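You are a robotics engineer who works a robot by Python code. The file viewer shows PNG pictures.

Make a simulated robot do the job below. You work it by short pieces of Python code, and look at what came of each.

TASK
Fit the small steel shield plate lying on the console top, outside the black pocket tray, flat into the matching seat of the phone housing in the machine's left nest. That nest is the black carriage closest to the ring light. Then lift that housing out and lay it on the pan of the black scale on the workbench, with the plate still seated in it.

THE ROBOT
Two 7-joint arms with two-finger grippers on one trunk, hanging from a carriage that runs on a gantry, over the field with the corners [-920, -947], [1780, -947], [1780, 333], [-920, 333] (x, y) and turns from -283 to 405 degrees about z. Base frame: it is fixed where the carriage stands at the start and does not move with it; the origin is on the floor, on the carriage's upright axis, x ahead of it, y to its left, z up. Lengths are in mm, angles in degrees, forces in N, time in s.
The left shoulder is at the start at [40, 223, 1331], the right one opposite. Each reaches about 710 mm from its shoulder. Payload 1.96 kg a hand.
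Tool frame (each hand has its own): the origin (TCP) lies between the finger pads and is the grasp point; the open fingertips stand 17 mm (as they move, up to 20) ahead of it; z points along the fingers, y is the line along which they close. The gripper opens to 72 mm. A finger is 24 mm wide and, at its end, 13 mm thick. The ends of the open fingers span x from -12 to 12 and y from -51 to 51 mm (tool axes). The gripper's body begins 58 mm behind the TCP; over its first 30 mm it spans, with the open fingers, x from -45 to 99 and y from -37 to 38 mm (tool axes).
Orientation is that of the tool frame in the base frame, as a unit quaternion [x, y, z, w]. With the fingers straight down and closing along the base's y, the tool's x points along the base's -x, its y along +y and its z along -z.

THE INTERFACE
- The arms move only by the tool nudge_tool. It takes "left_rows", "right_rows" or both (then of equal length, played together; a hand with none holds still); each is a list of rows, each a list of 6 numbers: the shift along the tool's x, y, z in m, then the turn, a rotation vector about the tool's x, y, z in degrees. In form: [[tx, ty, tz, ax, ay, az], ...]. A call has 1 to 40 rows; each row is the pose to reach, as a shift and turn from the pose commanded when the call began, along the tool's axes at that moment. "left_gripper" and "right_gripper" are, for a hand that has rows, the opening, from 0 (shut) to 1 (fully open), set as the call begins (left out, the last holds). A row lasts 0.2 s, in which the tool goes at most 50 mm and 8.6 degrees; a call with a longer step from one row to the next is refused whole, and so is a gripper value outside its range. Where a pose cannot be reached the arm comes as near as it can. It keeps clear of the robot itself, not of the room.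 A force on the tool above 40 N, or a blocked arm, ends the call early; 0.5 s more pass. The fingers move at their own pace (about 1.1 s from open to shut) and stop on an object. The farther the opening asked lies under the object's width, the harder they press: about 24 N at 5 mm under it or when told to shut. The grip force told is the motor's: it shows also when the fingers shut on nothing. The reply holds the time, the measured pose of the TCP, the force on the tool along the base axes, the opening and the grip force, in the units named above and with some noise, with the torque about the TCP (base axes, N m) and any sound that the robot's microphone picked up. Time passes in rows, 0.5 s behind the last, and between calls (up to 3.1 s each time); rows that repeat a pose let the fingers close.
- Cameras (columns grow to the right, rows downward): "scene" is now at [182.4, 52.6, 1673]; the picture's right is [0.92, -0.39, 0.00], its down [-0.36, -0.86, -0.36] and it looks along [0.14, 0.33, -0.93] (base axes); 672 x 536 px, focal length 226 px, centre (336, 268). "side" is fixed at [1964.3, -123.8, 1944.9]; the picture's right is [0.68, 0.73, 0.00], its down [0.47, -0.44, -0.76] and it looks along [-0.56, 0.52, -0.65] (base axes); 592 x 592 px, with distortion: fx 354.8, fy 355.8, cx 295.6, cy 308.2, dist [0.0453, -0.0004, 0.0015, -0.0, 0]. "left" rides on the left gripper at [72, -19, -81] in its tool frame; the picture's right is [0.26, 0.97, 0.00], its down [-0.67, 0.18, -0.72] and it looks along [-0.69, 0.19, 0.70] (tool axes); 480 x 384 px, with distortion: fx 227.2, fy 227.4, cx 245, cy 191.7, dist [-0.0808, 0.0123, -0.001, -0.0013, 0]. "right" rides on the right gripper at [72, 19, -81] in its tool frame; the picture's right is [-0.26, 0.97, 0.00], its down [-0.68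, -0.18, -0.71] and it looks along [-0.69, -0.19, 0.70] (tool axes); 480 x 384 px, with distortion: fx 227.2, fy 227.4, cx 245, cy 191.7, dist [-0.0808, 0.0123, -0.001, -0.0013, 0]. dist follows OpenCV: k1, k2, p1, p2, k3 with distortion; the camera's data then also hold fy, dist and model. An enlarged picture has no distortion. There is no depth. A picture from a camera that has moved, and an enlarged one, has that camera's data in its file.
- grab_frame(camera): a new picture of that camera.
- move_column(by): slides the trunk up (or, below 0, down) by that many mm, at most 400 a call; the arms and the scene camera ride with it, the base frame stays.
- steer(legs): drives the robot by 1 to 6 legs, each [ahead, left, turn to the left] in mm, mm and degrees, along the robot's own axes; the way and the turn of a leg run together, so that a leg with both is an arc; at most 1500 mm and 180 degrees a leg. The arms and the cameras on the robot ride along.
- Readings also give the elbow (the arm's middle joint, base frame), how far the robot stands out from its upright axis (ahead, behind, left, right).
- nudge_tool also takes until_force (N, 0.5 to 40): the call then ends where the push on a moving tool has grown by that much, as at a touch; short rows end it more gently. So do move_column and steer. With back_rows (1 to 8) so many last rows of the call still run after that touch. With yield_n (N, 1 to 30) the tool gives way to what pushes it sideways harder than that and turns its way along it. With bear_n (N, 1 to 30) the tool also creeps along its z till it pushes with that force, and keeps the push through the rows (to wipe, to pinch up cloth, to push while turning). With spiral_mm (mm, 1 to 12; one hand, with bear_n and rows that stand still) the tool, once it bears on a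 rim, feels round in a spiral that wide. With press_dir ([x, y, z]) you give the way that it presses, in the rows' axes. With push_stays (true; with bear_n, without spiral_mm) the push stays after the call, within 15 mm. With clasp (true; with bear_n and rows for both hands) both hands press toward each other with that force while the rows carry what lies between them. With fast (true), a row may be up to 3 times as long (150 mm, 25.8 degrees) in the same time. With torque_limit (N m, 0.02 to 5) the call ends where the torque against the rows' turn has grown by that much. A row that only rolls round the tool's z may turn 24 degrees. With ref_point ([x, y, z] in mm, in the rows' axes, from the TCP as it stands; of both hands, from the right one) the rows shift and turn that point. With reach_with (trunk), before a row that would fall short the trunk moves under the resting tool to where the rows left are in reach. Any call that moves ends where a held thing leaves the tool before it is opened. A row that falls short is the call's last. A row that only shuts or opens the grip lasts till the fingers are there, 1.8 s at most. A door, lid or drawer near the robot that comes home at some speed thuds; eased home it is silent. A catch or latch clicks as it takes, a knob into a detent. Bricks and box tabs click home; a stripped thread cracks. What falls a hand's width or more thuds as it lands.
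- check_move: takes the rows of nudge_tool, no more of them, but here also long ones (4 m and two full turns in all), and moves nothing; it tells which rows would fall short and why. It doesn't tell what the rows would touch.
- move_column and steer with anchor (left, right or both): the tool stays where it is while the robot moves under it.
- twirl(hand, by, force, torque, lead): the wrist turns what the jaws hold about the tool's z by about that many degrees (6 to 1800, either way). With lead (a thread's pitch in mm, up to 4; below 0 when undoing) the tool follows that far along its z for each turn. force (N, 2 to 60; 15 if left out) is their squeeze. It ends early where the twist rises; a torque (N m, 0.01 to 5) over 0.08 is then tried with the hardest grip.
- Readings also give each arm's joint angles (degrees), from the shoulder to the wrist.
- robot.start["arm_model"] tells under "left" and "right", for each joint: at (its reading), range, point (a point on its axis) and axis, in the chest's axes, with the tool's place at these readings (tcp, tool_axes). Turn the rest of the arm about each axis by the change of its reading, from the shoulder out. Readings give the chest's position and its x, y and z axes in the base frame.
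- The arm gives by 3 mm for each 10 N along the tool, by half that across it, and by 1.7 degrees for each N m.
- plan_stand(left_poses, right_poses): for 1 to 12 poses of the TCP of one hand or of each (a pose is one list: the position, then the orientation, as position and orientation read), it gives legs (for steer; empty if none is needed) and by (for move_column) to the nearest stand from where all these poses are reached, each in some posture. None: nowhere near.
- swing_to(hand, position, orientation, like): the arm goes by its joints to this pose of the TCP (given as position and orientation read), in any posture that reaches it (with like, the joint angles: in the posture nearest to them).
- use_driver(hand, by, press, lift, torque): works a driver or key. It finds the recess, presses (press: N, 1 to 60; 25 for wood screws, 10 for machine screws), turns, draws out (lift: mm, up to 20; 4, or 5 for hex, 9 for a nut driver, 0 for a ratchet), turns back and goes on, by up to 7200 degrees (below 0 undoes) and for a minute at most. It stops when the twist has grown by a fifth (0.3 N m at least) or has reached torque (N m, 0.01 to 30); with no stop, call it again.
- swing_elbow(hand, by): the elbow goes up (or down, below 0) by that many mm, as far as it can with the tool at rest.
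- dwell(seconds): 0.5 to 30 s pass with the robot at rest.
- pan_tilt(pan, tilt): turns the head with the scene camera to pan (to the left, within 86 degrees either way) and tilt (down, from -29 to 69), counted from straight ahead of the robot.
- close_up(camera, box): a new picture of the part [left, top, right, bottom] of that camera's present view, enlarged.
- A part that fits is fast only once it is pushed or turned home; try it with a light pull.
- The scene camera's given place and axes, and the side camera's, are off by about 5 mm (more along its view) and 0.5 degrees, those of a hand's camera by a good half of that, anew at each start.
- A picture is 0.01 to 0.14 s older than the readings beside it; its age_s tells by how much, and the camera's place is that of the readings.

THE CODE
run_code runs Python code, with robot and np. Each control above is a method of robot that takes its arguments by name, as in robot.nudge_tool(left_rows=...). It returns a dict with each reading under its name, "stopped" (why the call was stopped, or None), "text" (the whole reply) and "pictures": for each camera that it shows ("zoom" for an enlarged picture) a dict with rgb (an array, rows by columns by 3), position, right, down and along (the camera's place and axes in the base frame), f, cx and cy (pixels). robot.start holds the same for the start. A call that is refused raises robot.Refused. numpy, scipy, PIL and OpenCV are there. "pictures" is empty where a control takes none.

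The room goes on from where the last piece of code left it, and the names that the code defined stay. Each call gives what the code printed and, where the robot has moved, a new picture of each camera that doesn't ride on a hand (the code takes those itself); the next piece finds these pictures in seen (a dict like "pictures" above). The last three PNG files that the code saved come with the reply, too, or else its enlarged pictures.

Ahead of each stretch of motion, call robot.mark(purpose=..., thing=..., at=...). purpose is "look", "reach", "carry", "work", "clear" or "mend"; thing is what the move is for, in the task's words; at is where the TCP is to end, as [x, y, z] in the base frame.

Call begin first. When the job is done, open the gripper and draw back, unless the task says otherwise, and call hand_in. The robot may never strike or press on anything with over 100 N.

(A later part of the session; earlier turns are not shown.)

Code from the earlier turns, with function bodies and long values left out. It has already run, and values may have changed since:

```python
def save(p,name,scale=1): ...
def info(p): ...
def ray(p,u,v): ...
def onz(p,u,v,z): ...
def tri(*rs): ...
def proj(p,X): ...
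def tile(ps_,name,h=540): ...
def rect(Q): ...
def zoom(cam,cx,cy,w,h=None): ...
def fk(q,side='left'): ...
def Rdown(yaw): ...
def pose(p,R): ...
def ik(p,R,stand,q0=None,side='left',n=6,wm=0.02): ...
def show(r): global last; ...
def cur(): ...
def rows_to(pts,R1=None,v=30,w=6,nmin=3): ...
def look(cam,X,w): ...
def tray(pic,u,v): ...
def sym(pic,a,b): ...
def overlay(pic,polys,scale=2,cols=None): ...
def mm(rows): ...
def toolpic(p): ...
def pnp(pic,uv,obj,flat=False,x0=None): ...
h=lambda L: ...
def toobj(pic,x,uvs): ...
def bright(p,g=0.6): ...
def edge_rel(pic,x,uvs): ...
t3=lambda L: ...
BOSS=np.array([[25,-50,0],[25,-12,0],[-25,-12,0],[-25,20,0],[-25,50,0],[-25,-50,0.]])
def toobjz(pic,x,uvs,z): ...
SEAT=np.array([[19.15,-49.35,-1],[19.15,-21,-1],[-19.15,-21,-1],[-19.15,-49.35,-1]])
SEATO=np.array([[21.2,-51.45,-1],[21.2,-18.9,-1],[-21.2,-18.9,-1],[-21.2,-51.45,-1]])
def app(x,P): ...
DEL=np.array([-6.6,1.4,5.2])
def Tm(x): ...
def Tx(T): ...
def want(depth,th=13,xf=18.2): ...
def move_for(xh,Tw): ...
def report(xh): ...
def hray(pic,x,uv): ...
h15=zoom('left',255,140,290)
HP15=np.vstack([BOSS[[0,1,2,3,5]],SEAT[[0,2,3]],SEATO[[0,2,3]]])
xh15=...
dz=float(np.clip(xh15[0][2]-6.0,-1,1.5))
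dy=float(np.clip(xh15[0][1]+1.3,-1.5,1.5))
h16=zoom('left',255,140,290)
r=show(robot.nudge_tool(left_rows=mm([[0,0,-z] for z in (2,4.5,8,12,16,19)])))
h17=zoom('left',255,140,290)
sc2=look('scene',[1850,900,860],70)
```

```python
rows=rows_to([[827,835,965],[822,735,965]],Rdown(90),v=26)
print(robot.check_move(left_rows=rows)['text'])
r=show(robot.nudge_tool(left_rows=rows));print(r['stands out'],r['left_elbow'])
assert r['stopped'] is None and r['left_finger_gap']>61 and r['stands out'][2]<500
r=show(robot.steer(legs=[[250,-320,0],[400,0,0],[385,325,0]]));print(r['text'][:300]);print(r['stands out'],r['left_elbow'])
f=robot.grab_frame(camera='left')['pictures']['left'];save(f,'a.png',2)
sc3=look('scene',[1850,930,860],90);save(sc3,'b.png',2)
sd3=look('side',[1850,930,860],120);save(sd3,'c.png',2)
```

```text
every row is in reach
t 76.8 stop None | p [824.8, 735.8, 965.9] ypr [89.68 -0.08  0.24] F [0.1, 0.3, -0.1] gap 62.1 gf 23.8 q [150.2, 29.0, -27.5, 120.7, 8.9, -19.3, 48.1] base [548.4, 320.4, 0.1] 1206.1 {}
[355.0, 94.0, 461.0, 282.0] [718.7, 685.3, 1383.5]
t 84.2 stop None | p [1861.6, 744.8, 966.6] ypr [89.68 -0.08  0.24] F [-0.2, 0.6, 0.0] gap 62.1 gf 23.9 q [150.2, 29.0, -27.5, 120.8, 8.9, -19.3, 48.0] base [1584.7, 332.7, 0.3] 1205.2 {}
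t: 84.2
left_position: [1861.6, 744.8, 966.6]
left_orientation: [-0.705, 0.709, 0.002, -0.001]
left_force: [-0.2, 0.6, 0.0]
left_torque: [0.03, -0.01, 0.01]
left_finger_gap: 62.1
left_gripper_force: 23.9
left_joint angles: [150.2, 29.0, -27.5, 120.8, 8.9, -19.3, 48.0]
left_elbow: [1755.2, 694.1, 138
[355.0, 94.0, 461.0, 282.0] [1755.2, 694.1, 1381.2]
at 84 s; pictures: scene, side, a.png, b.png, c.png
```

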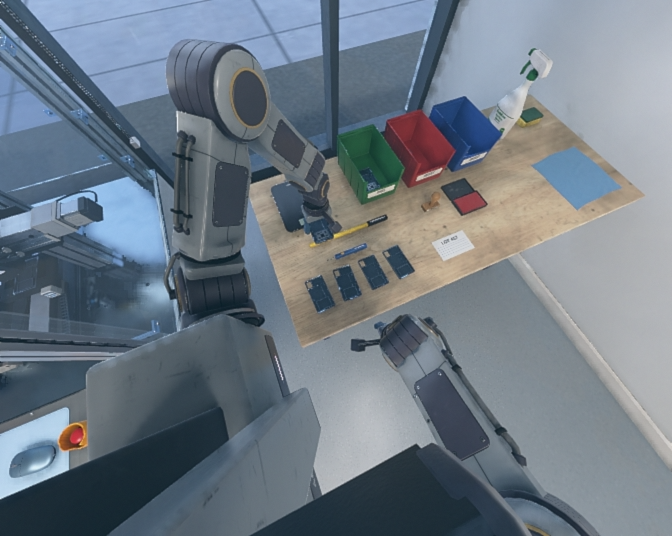

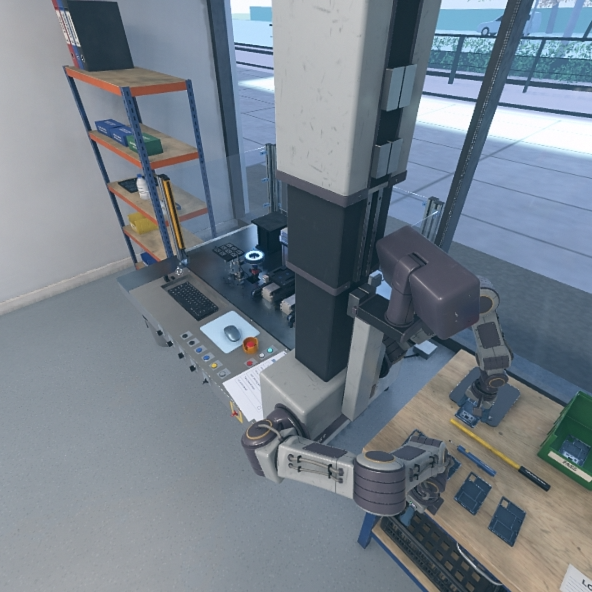

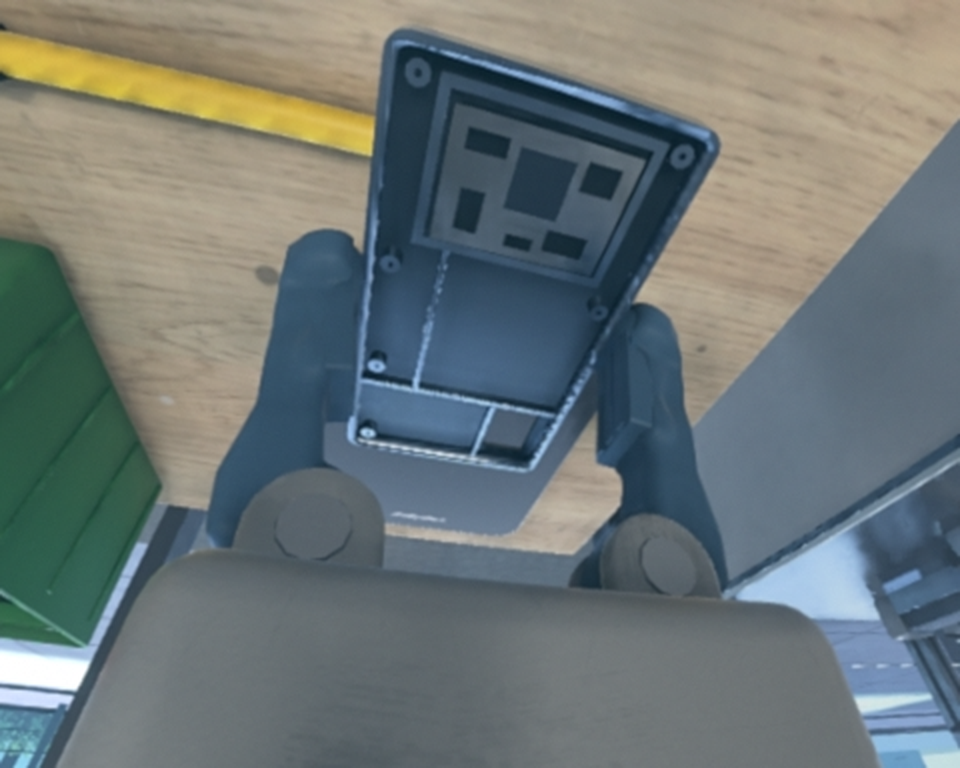

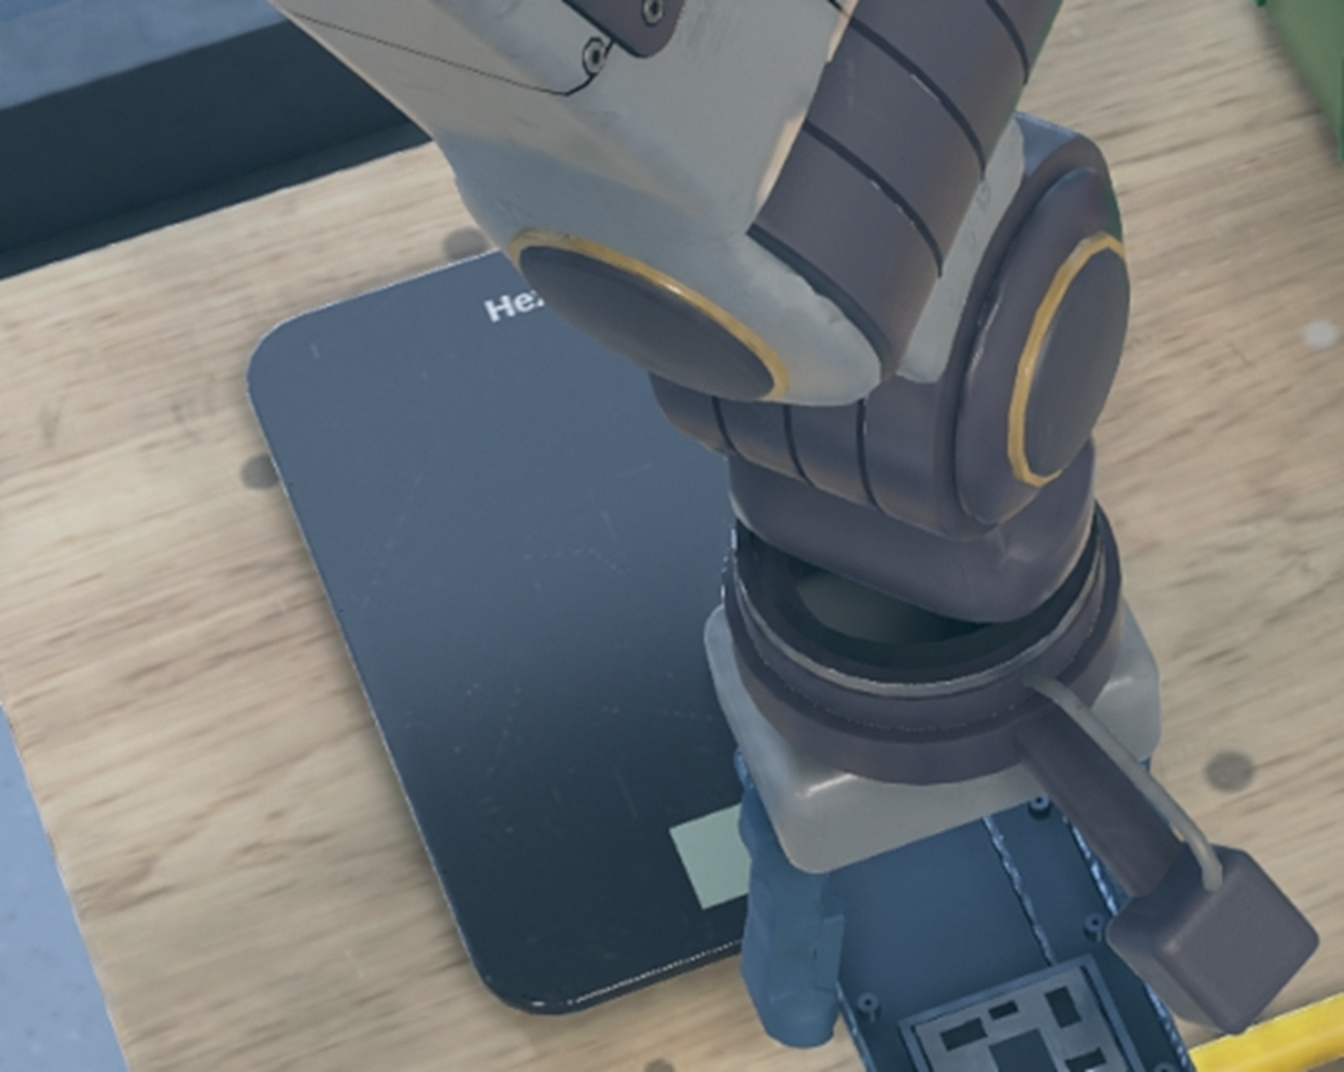

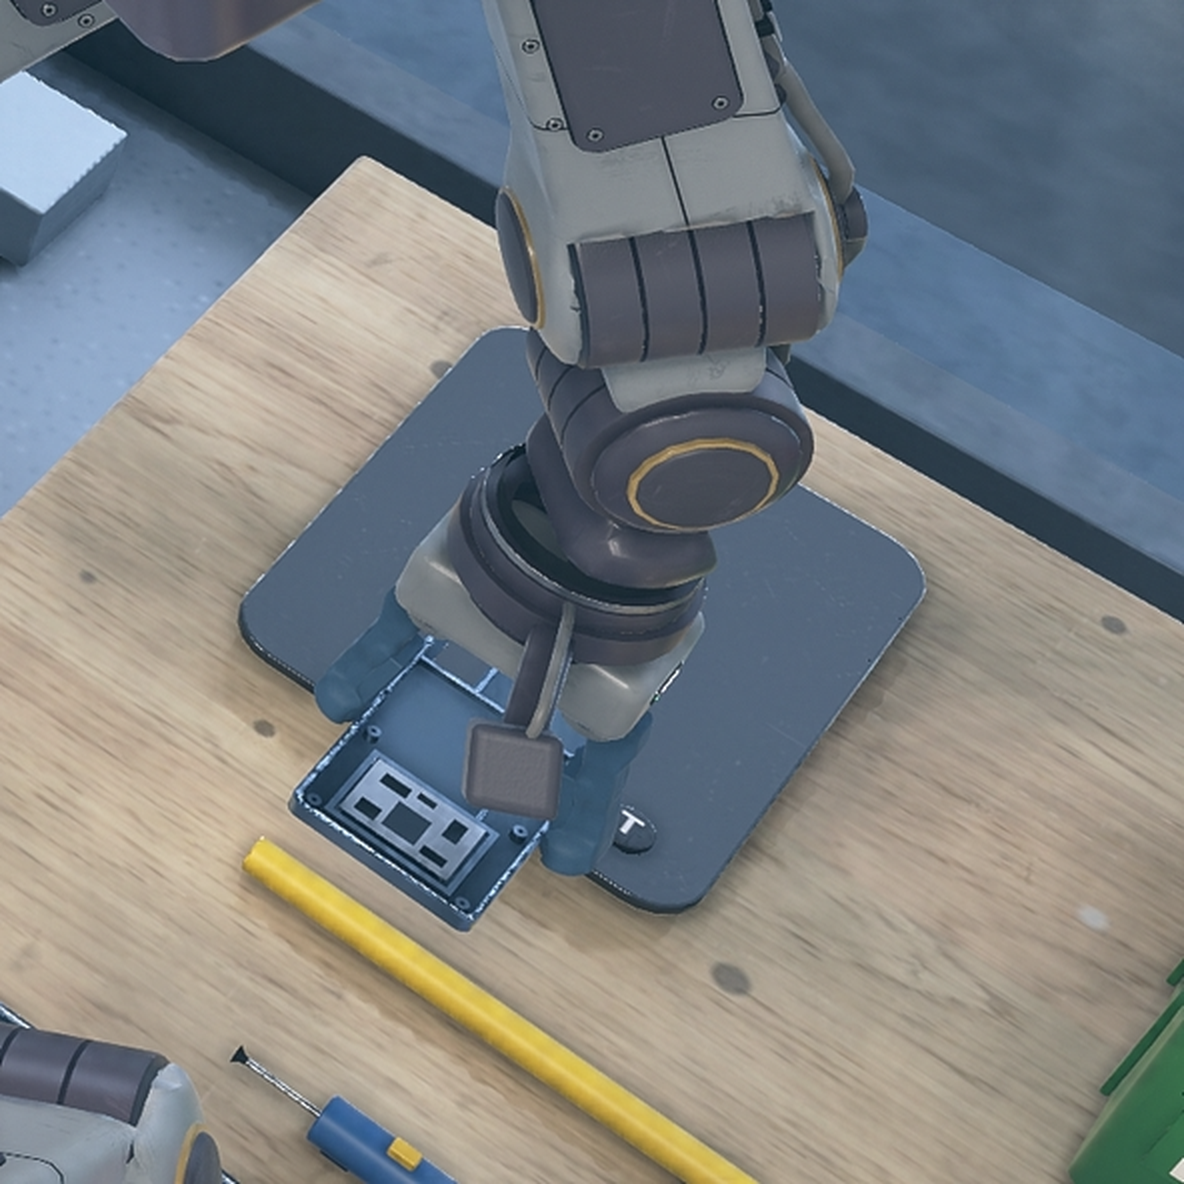

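```python
print('H',tri(ray(sc3,494/2,311/2),ray(sc2,266/2,225/2)))
print('knot',tri(ray(sc3,1229/2,772/2),ray(sc2,1200/2,687/2)),tri(ray(sc3,1229/2,772/2),ray(sd3,731/2,977/2)))
p,R=cur();fw=toolpic(f)
def wray(q,u,v):
    o,d=ray(q,u,v);return p+R@(o+DEL),R@d
print('knot hand',tri(wray(fw,265/2,275/2),ray(sc2,1200/2,687/2),ray(sc3,1229/2,772/2)))
for z in (858,862,866):
    o,d=wray(fw,418/2,518/2);print(z,'logo hand',o+d*(z-o[2])/d[2],'edge',[onz(sc3,u/2,v/2,z)[:2] for u,v in [(300,520),(440,890),(400,284),(650,972),(669,829)]])
robot.mark(purpose='carry',thing='phone housing',at=[1851,940,881])
rows=rows_to([[1855,900,960],[1851,938,925],[1851,940,897]],Rdown(90),v=28)
print(len(rows),robot.check_move(left_rows=rows+[[a+b for a,b in zip(rows[-1],[0,0,.02,0,0,0])]])['text'])
```

```text
H (array([1831.38, 1017.47,  858.76]), [2.15, 2.15])
knot (array([1955.33,  826.82,  842.04]), [2.01, 2.01]) (array([1952.32,  818.4 ,  850.65]), [0.68, 0.68])
knot hand (array([1956.23,  827.7 ,  842.37]), [2.15, 1.16, 3.04])
858 logo hand [1846.09 1036.25  858.  ] edge [array([1766.35,  972.  ]), array([1765.41,  856.54]), array([1811.81, 1032.85]), array([1803.98,  816.11]), array([1821.14,  851.51])]
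862 logo hand [1846.81 1028.5   862.  ] edge [array([1766.37,  968.59]), array([1765.43,  853.8 ]), array([1811.56, 1029.08]), array([1803.77,  813.6 ]), array([1820.84,  848.79])]
866 logo hand [1847.53 1020.75  866.  ] edge [array([1766.38,  965.18]), array([1765.44,  851.06]), array([1811.31, 1025.32]), array([1803.57,  811.09]), array([1820.53,  846.08])]
11 every row is in reach
at 84 s; pictures: scene, side
```

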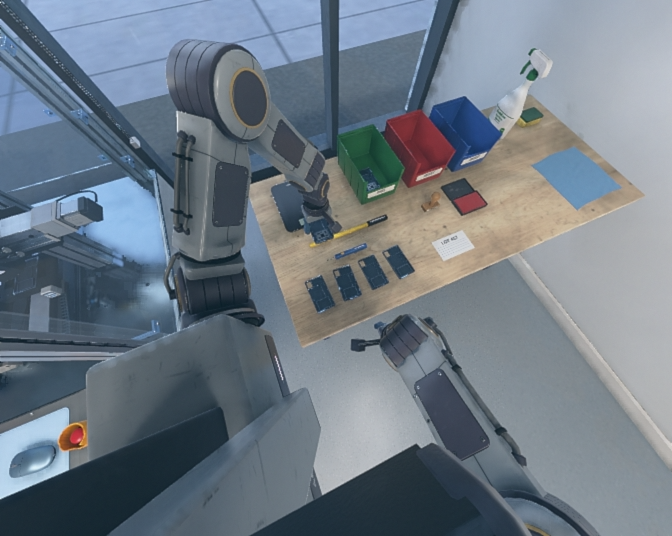

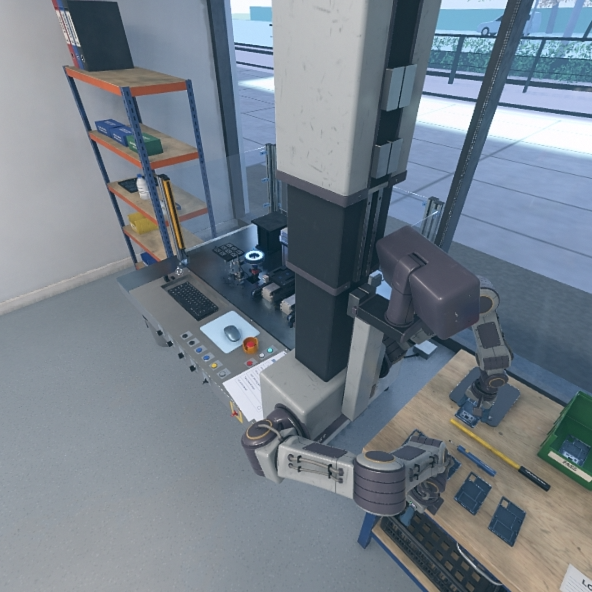

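```python
robot.mark(purpose='carry',thing='phone housing',at=[1848,935,882])
rows=rows_to([[1853,895,960],[1848,934,925],[1848,935,894]],Rdown(90),v=28)
r=show(robot.nudge_tool(left_rows=rows))
assert r['stopped'] is None
r=show(robot.nudge_tool(left_rows=mm([[0,0,z] for z in [2.5,5]+list(np.arange(6.5,21,1.1))]),until_force=2.2))
h18=zoom('left',255,140,340);save(h18,'a.png',3)
save(look('side',[1848,930,865],80),'b.png',1.5)
```

```text
t 87.0 stop None | p [1848.0, 935.3, 893.0] ypr [90.16  0.16 -0.32] F [-0.8, -0.4, -0.9] gap 62.1 gf 23.6 q [125.4, 54.4, -29.6, 72.6, 0.2, -37.0, 30.1] base [1585.1, 333.0, 0.3] 1205.3 {}
t 88.6 stop stopped in row 6 (left hand): the force on the tool changed by as much as was asked; the commanded pose now lies on the row's line, as far along as the tool got | p [1847.7, 934.6, 887.0] ypr [90.16  0.08 -0.24] F [0.3, -0.3, 0.1] gap 62.1 gf 23.9 q [123.6, 54.9, -28.3, 71.9, 0.1, -36.7, 30.2] base [1585.1, 333.0, 0.3] 1205.7 {}
at 89 s; pictures: scene, side, a.png, b.png
```

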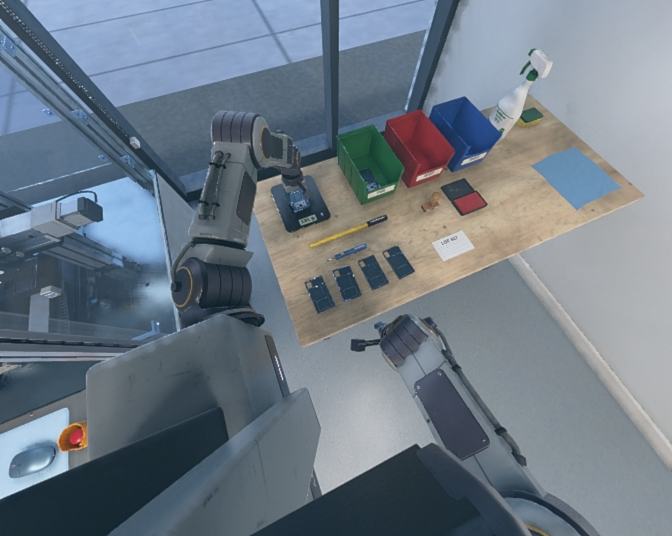

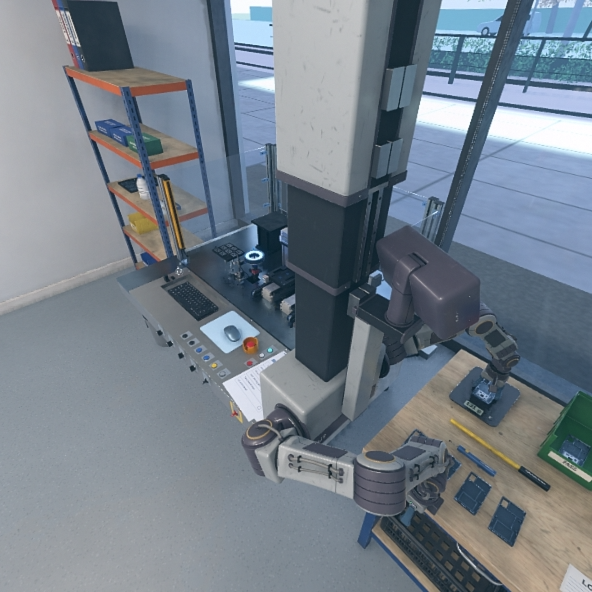

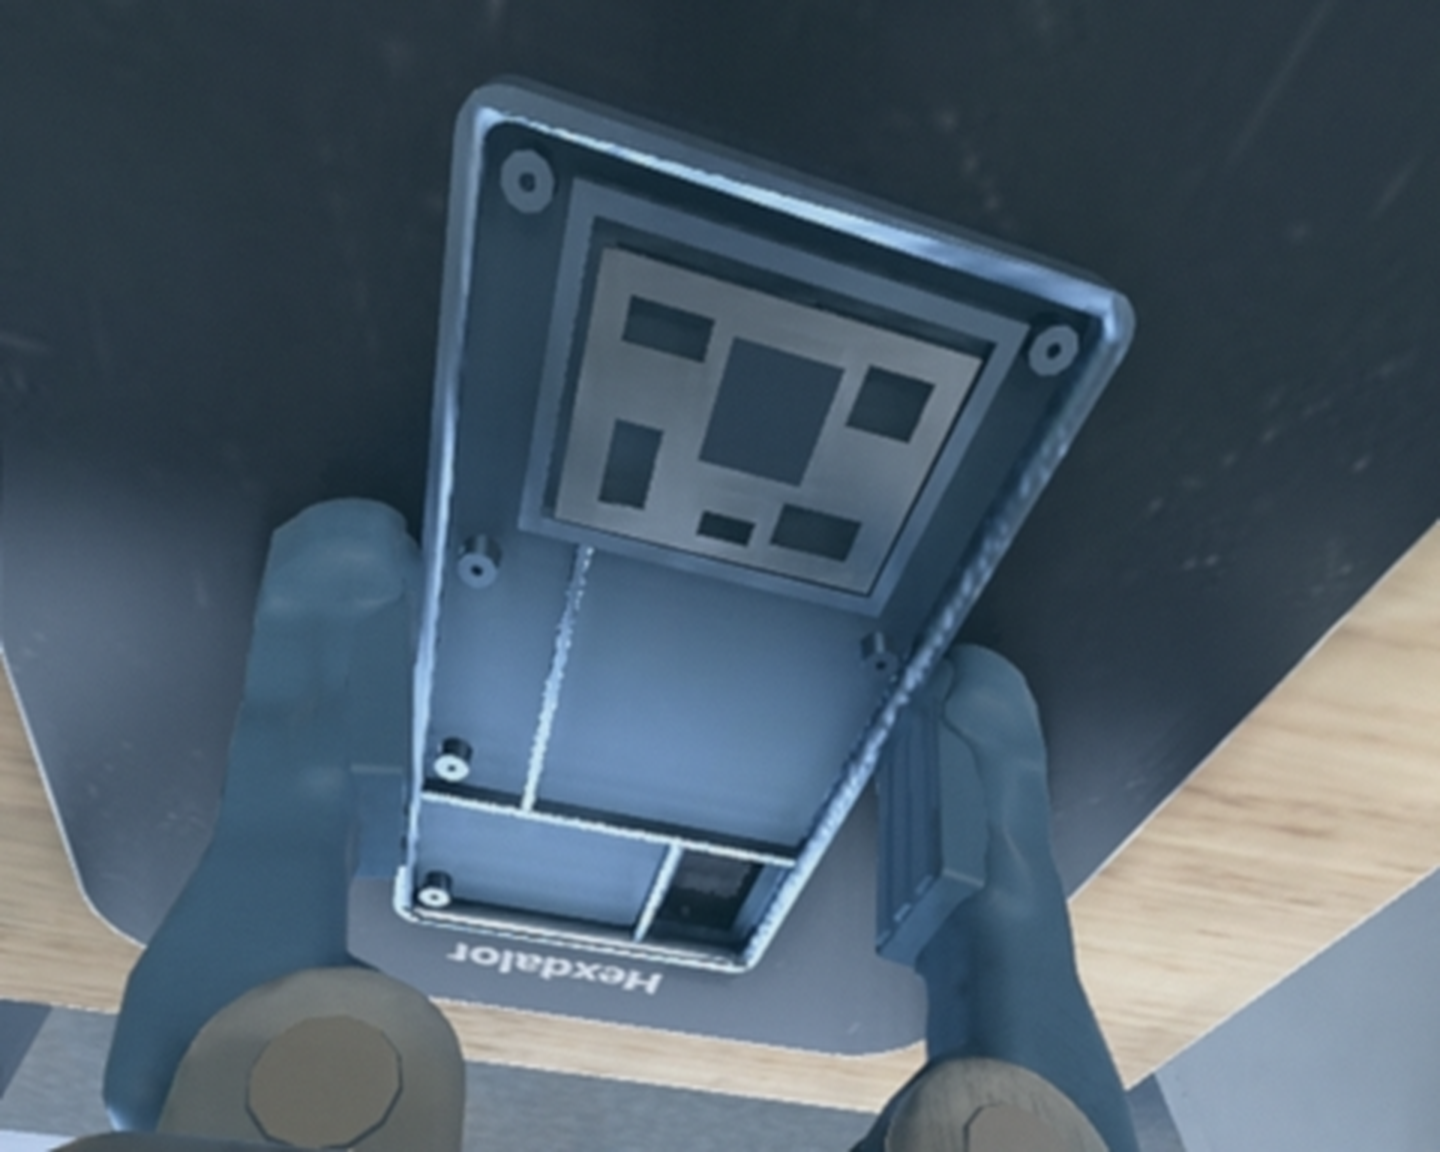

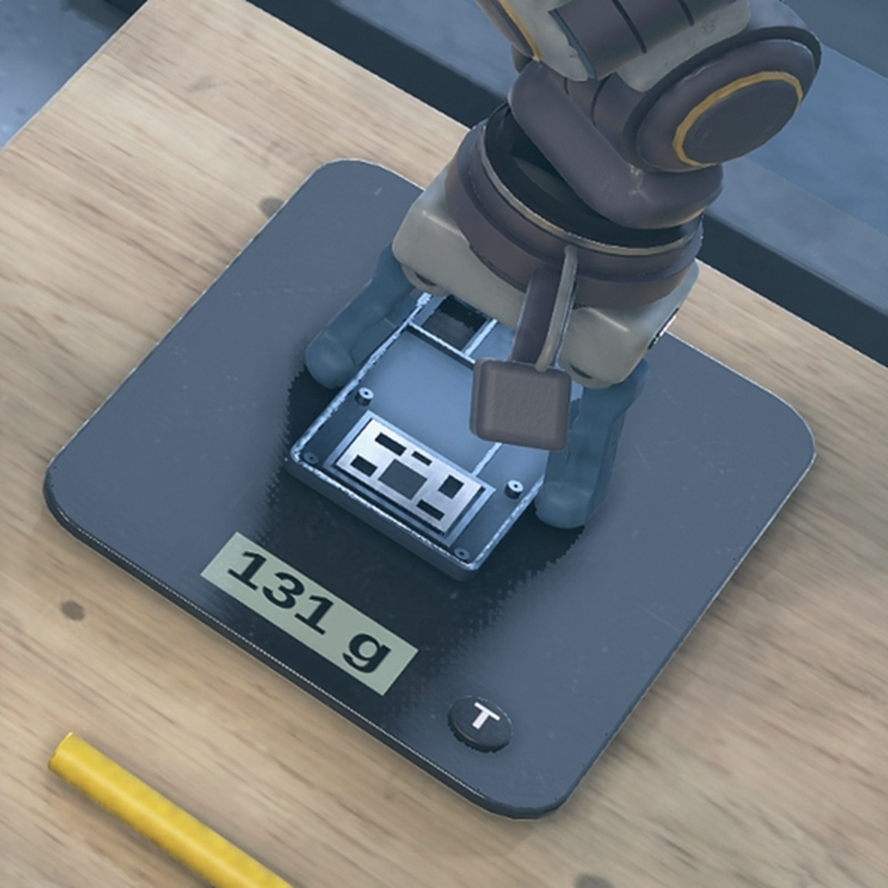

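```python
robot.mark(purpose='clear',thing='phone housing',at=[1850,800,985])
r=show(robot.nudge_tool(left_rows=mm([[0,0,0]]),left_gripper=1.0))
assert r['left_finger_gap']>69
p,R=cur()
r=show(robot.nudge_tool(left_rows=rows_to([p+[0,0,50],p+[0,0,95],[1850,800,985]],None,v=30)))
f=robot.grab_frame(camera='left')['pictures']['left']
h19=look('left',[1848,935,870],150);save(h19,'a.png',3)
save(look('side',[1848,925,865],80),'b.png',1.5)
save(look('side',[1846,900,870],36),'c.png',1.5)
```

```text
t 89.4 stop None | p [1847.7, 934.6, 886.9] ypr [90.16  0.08 -0.24] F [-0.1, -0.3, -0.3] gap 72.3 gf 0.1 q [123.6, 55.0, -28.3, 71.8, 0.0, -36.7, 30.2] base [1585.1, 333.0, 0.3] 1205.7 {'left_mean force': [-0.17, -0.03, 0.07], 'right_mean force': [0.48, 0.14, 0.26]}
t 91.8 stop None | p [1851.0, 800.8, 984.7] ypr [90.16 -0.08 -0.08] F [0.6, -0.2, 0.4] gap 72.3 gf 0.1 q [154.2, 31.3, -37.5, 114.0, 6.6, -26.3, 39.9] base [1585.1, 333.0, 0.3] 1205.8 {}
at 92 s; pictures: scene, side, a.png, b.png, c.png
```

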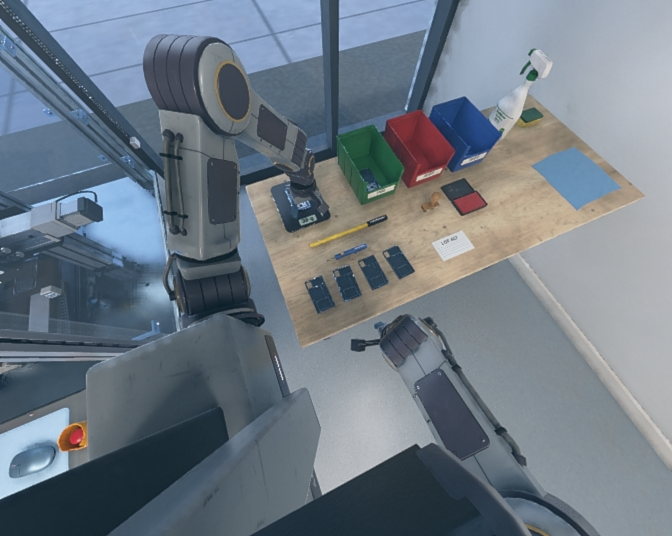

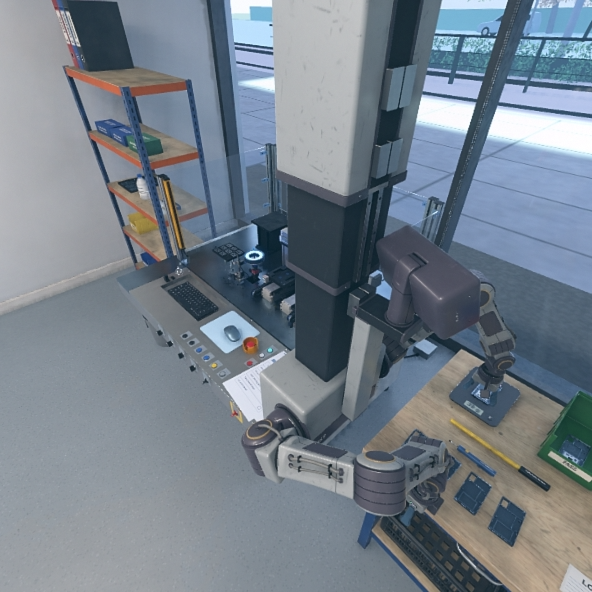

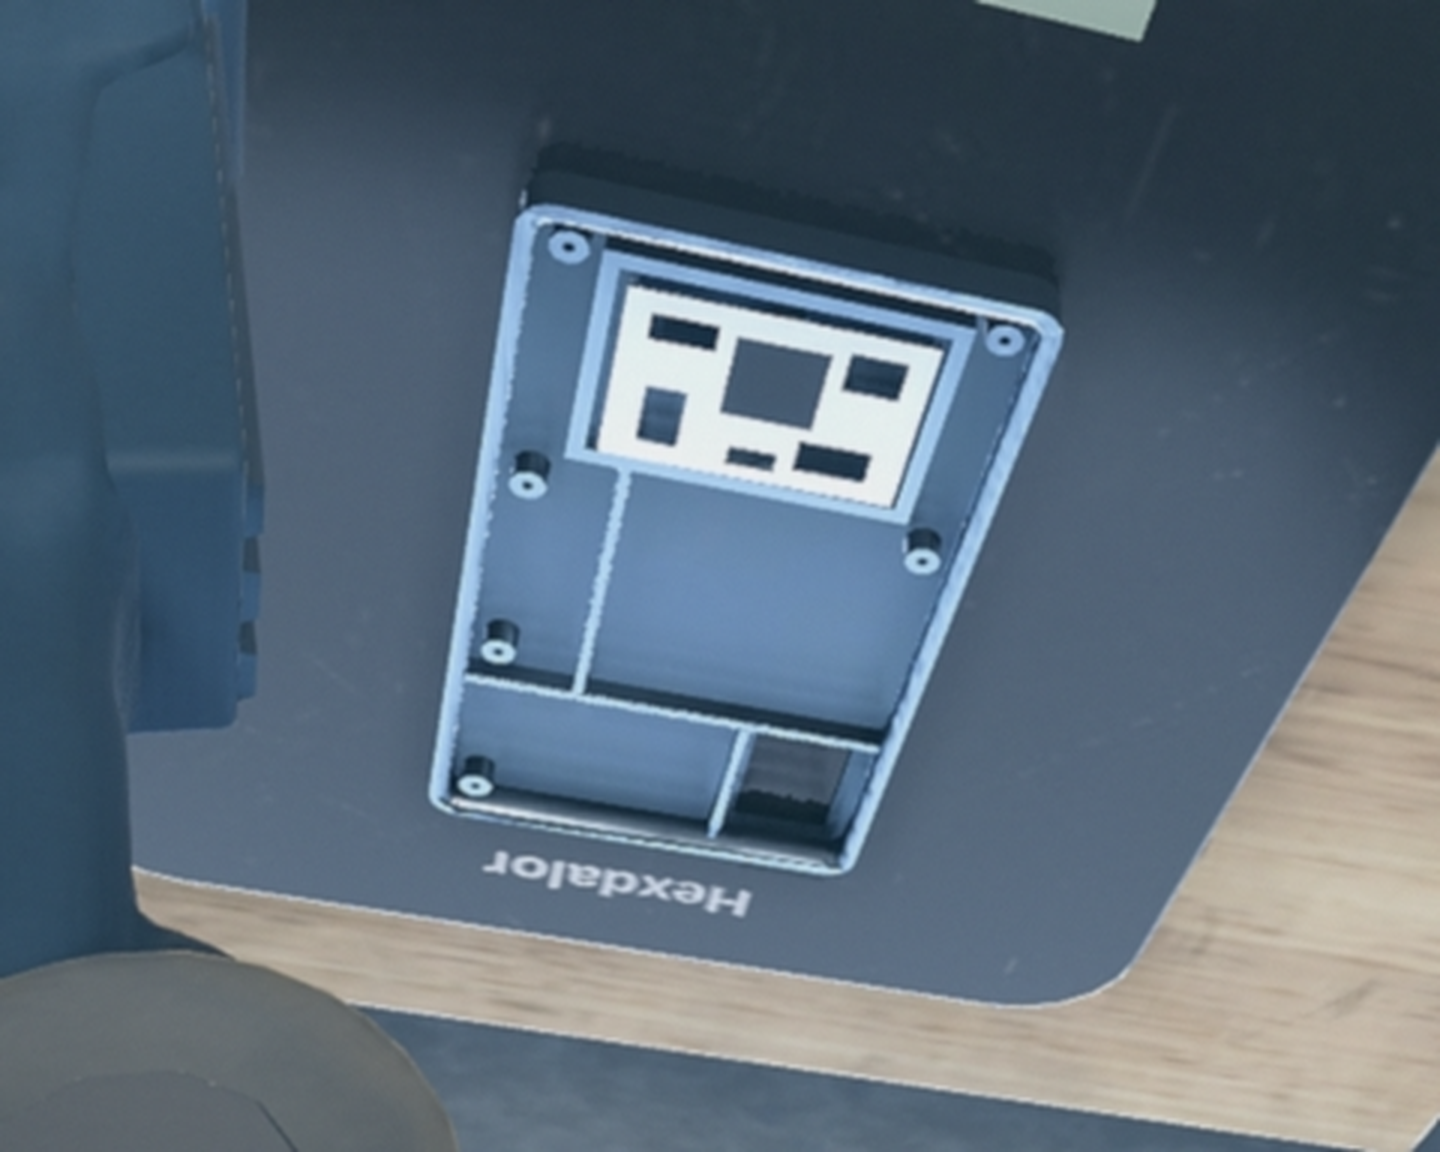

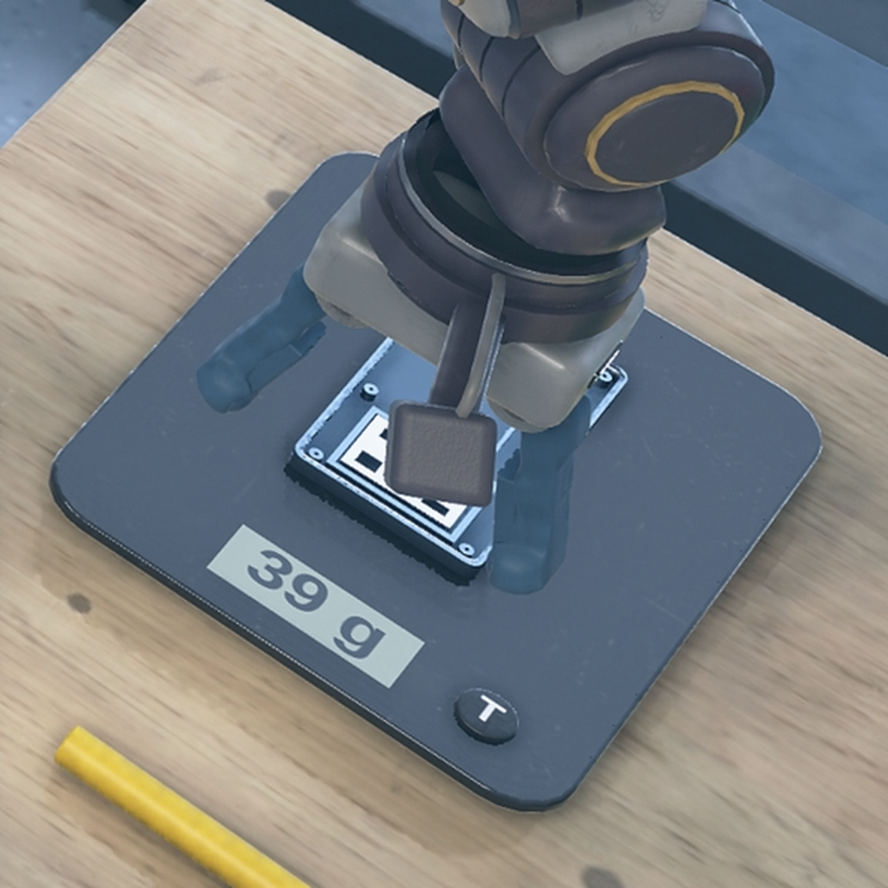

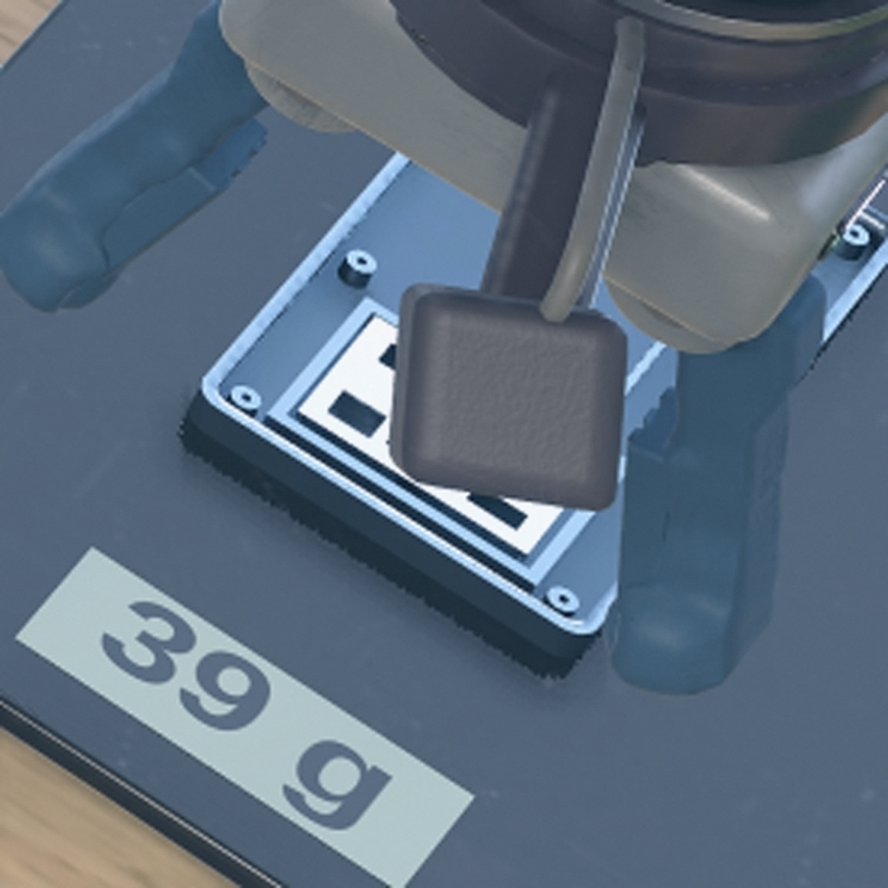

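```python
xh19=pnp(h19,t3([(1005,341),(922,562),(528,485),(498,650),(475,785),(569,247)]),BOSS,x0=[-130,0,100,90,0,0.]);print(xh19)
print(toobjz(h19,xh19[0],t3([(943,350),(626,286),(596,451),(892,506)]),-1.5))
save(zoom('side',230,300,200),'a.png',1.5)
```

```text
(array([-130.44,    1.66,  107.49,   90.11,    0.48,    0.22]), 0.17)
[[ 18.21 -48.05]
 [-18.13 -47.48]
 [-17.73 -21.42]
 [ 18.61 -22.09]]
at 92 s; pictures: a.png
```

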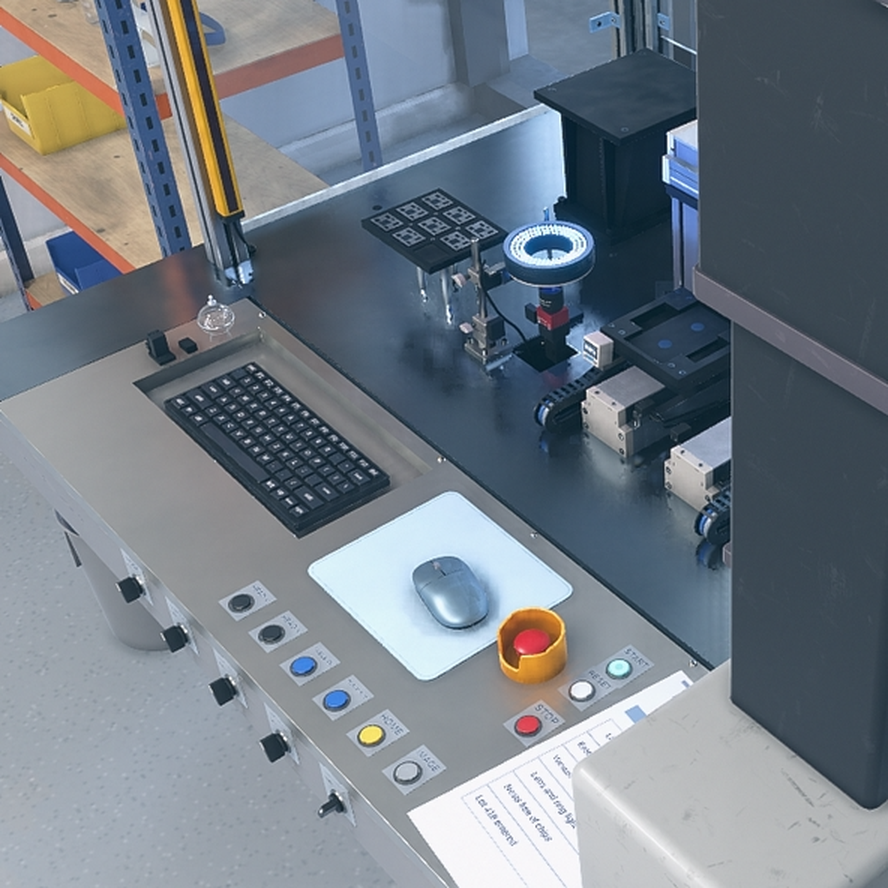

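Request:
hand_in()

```text
Handed in.
```

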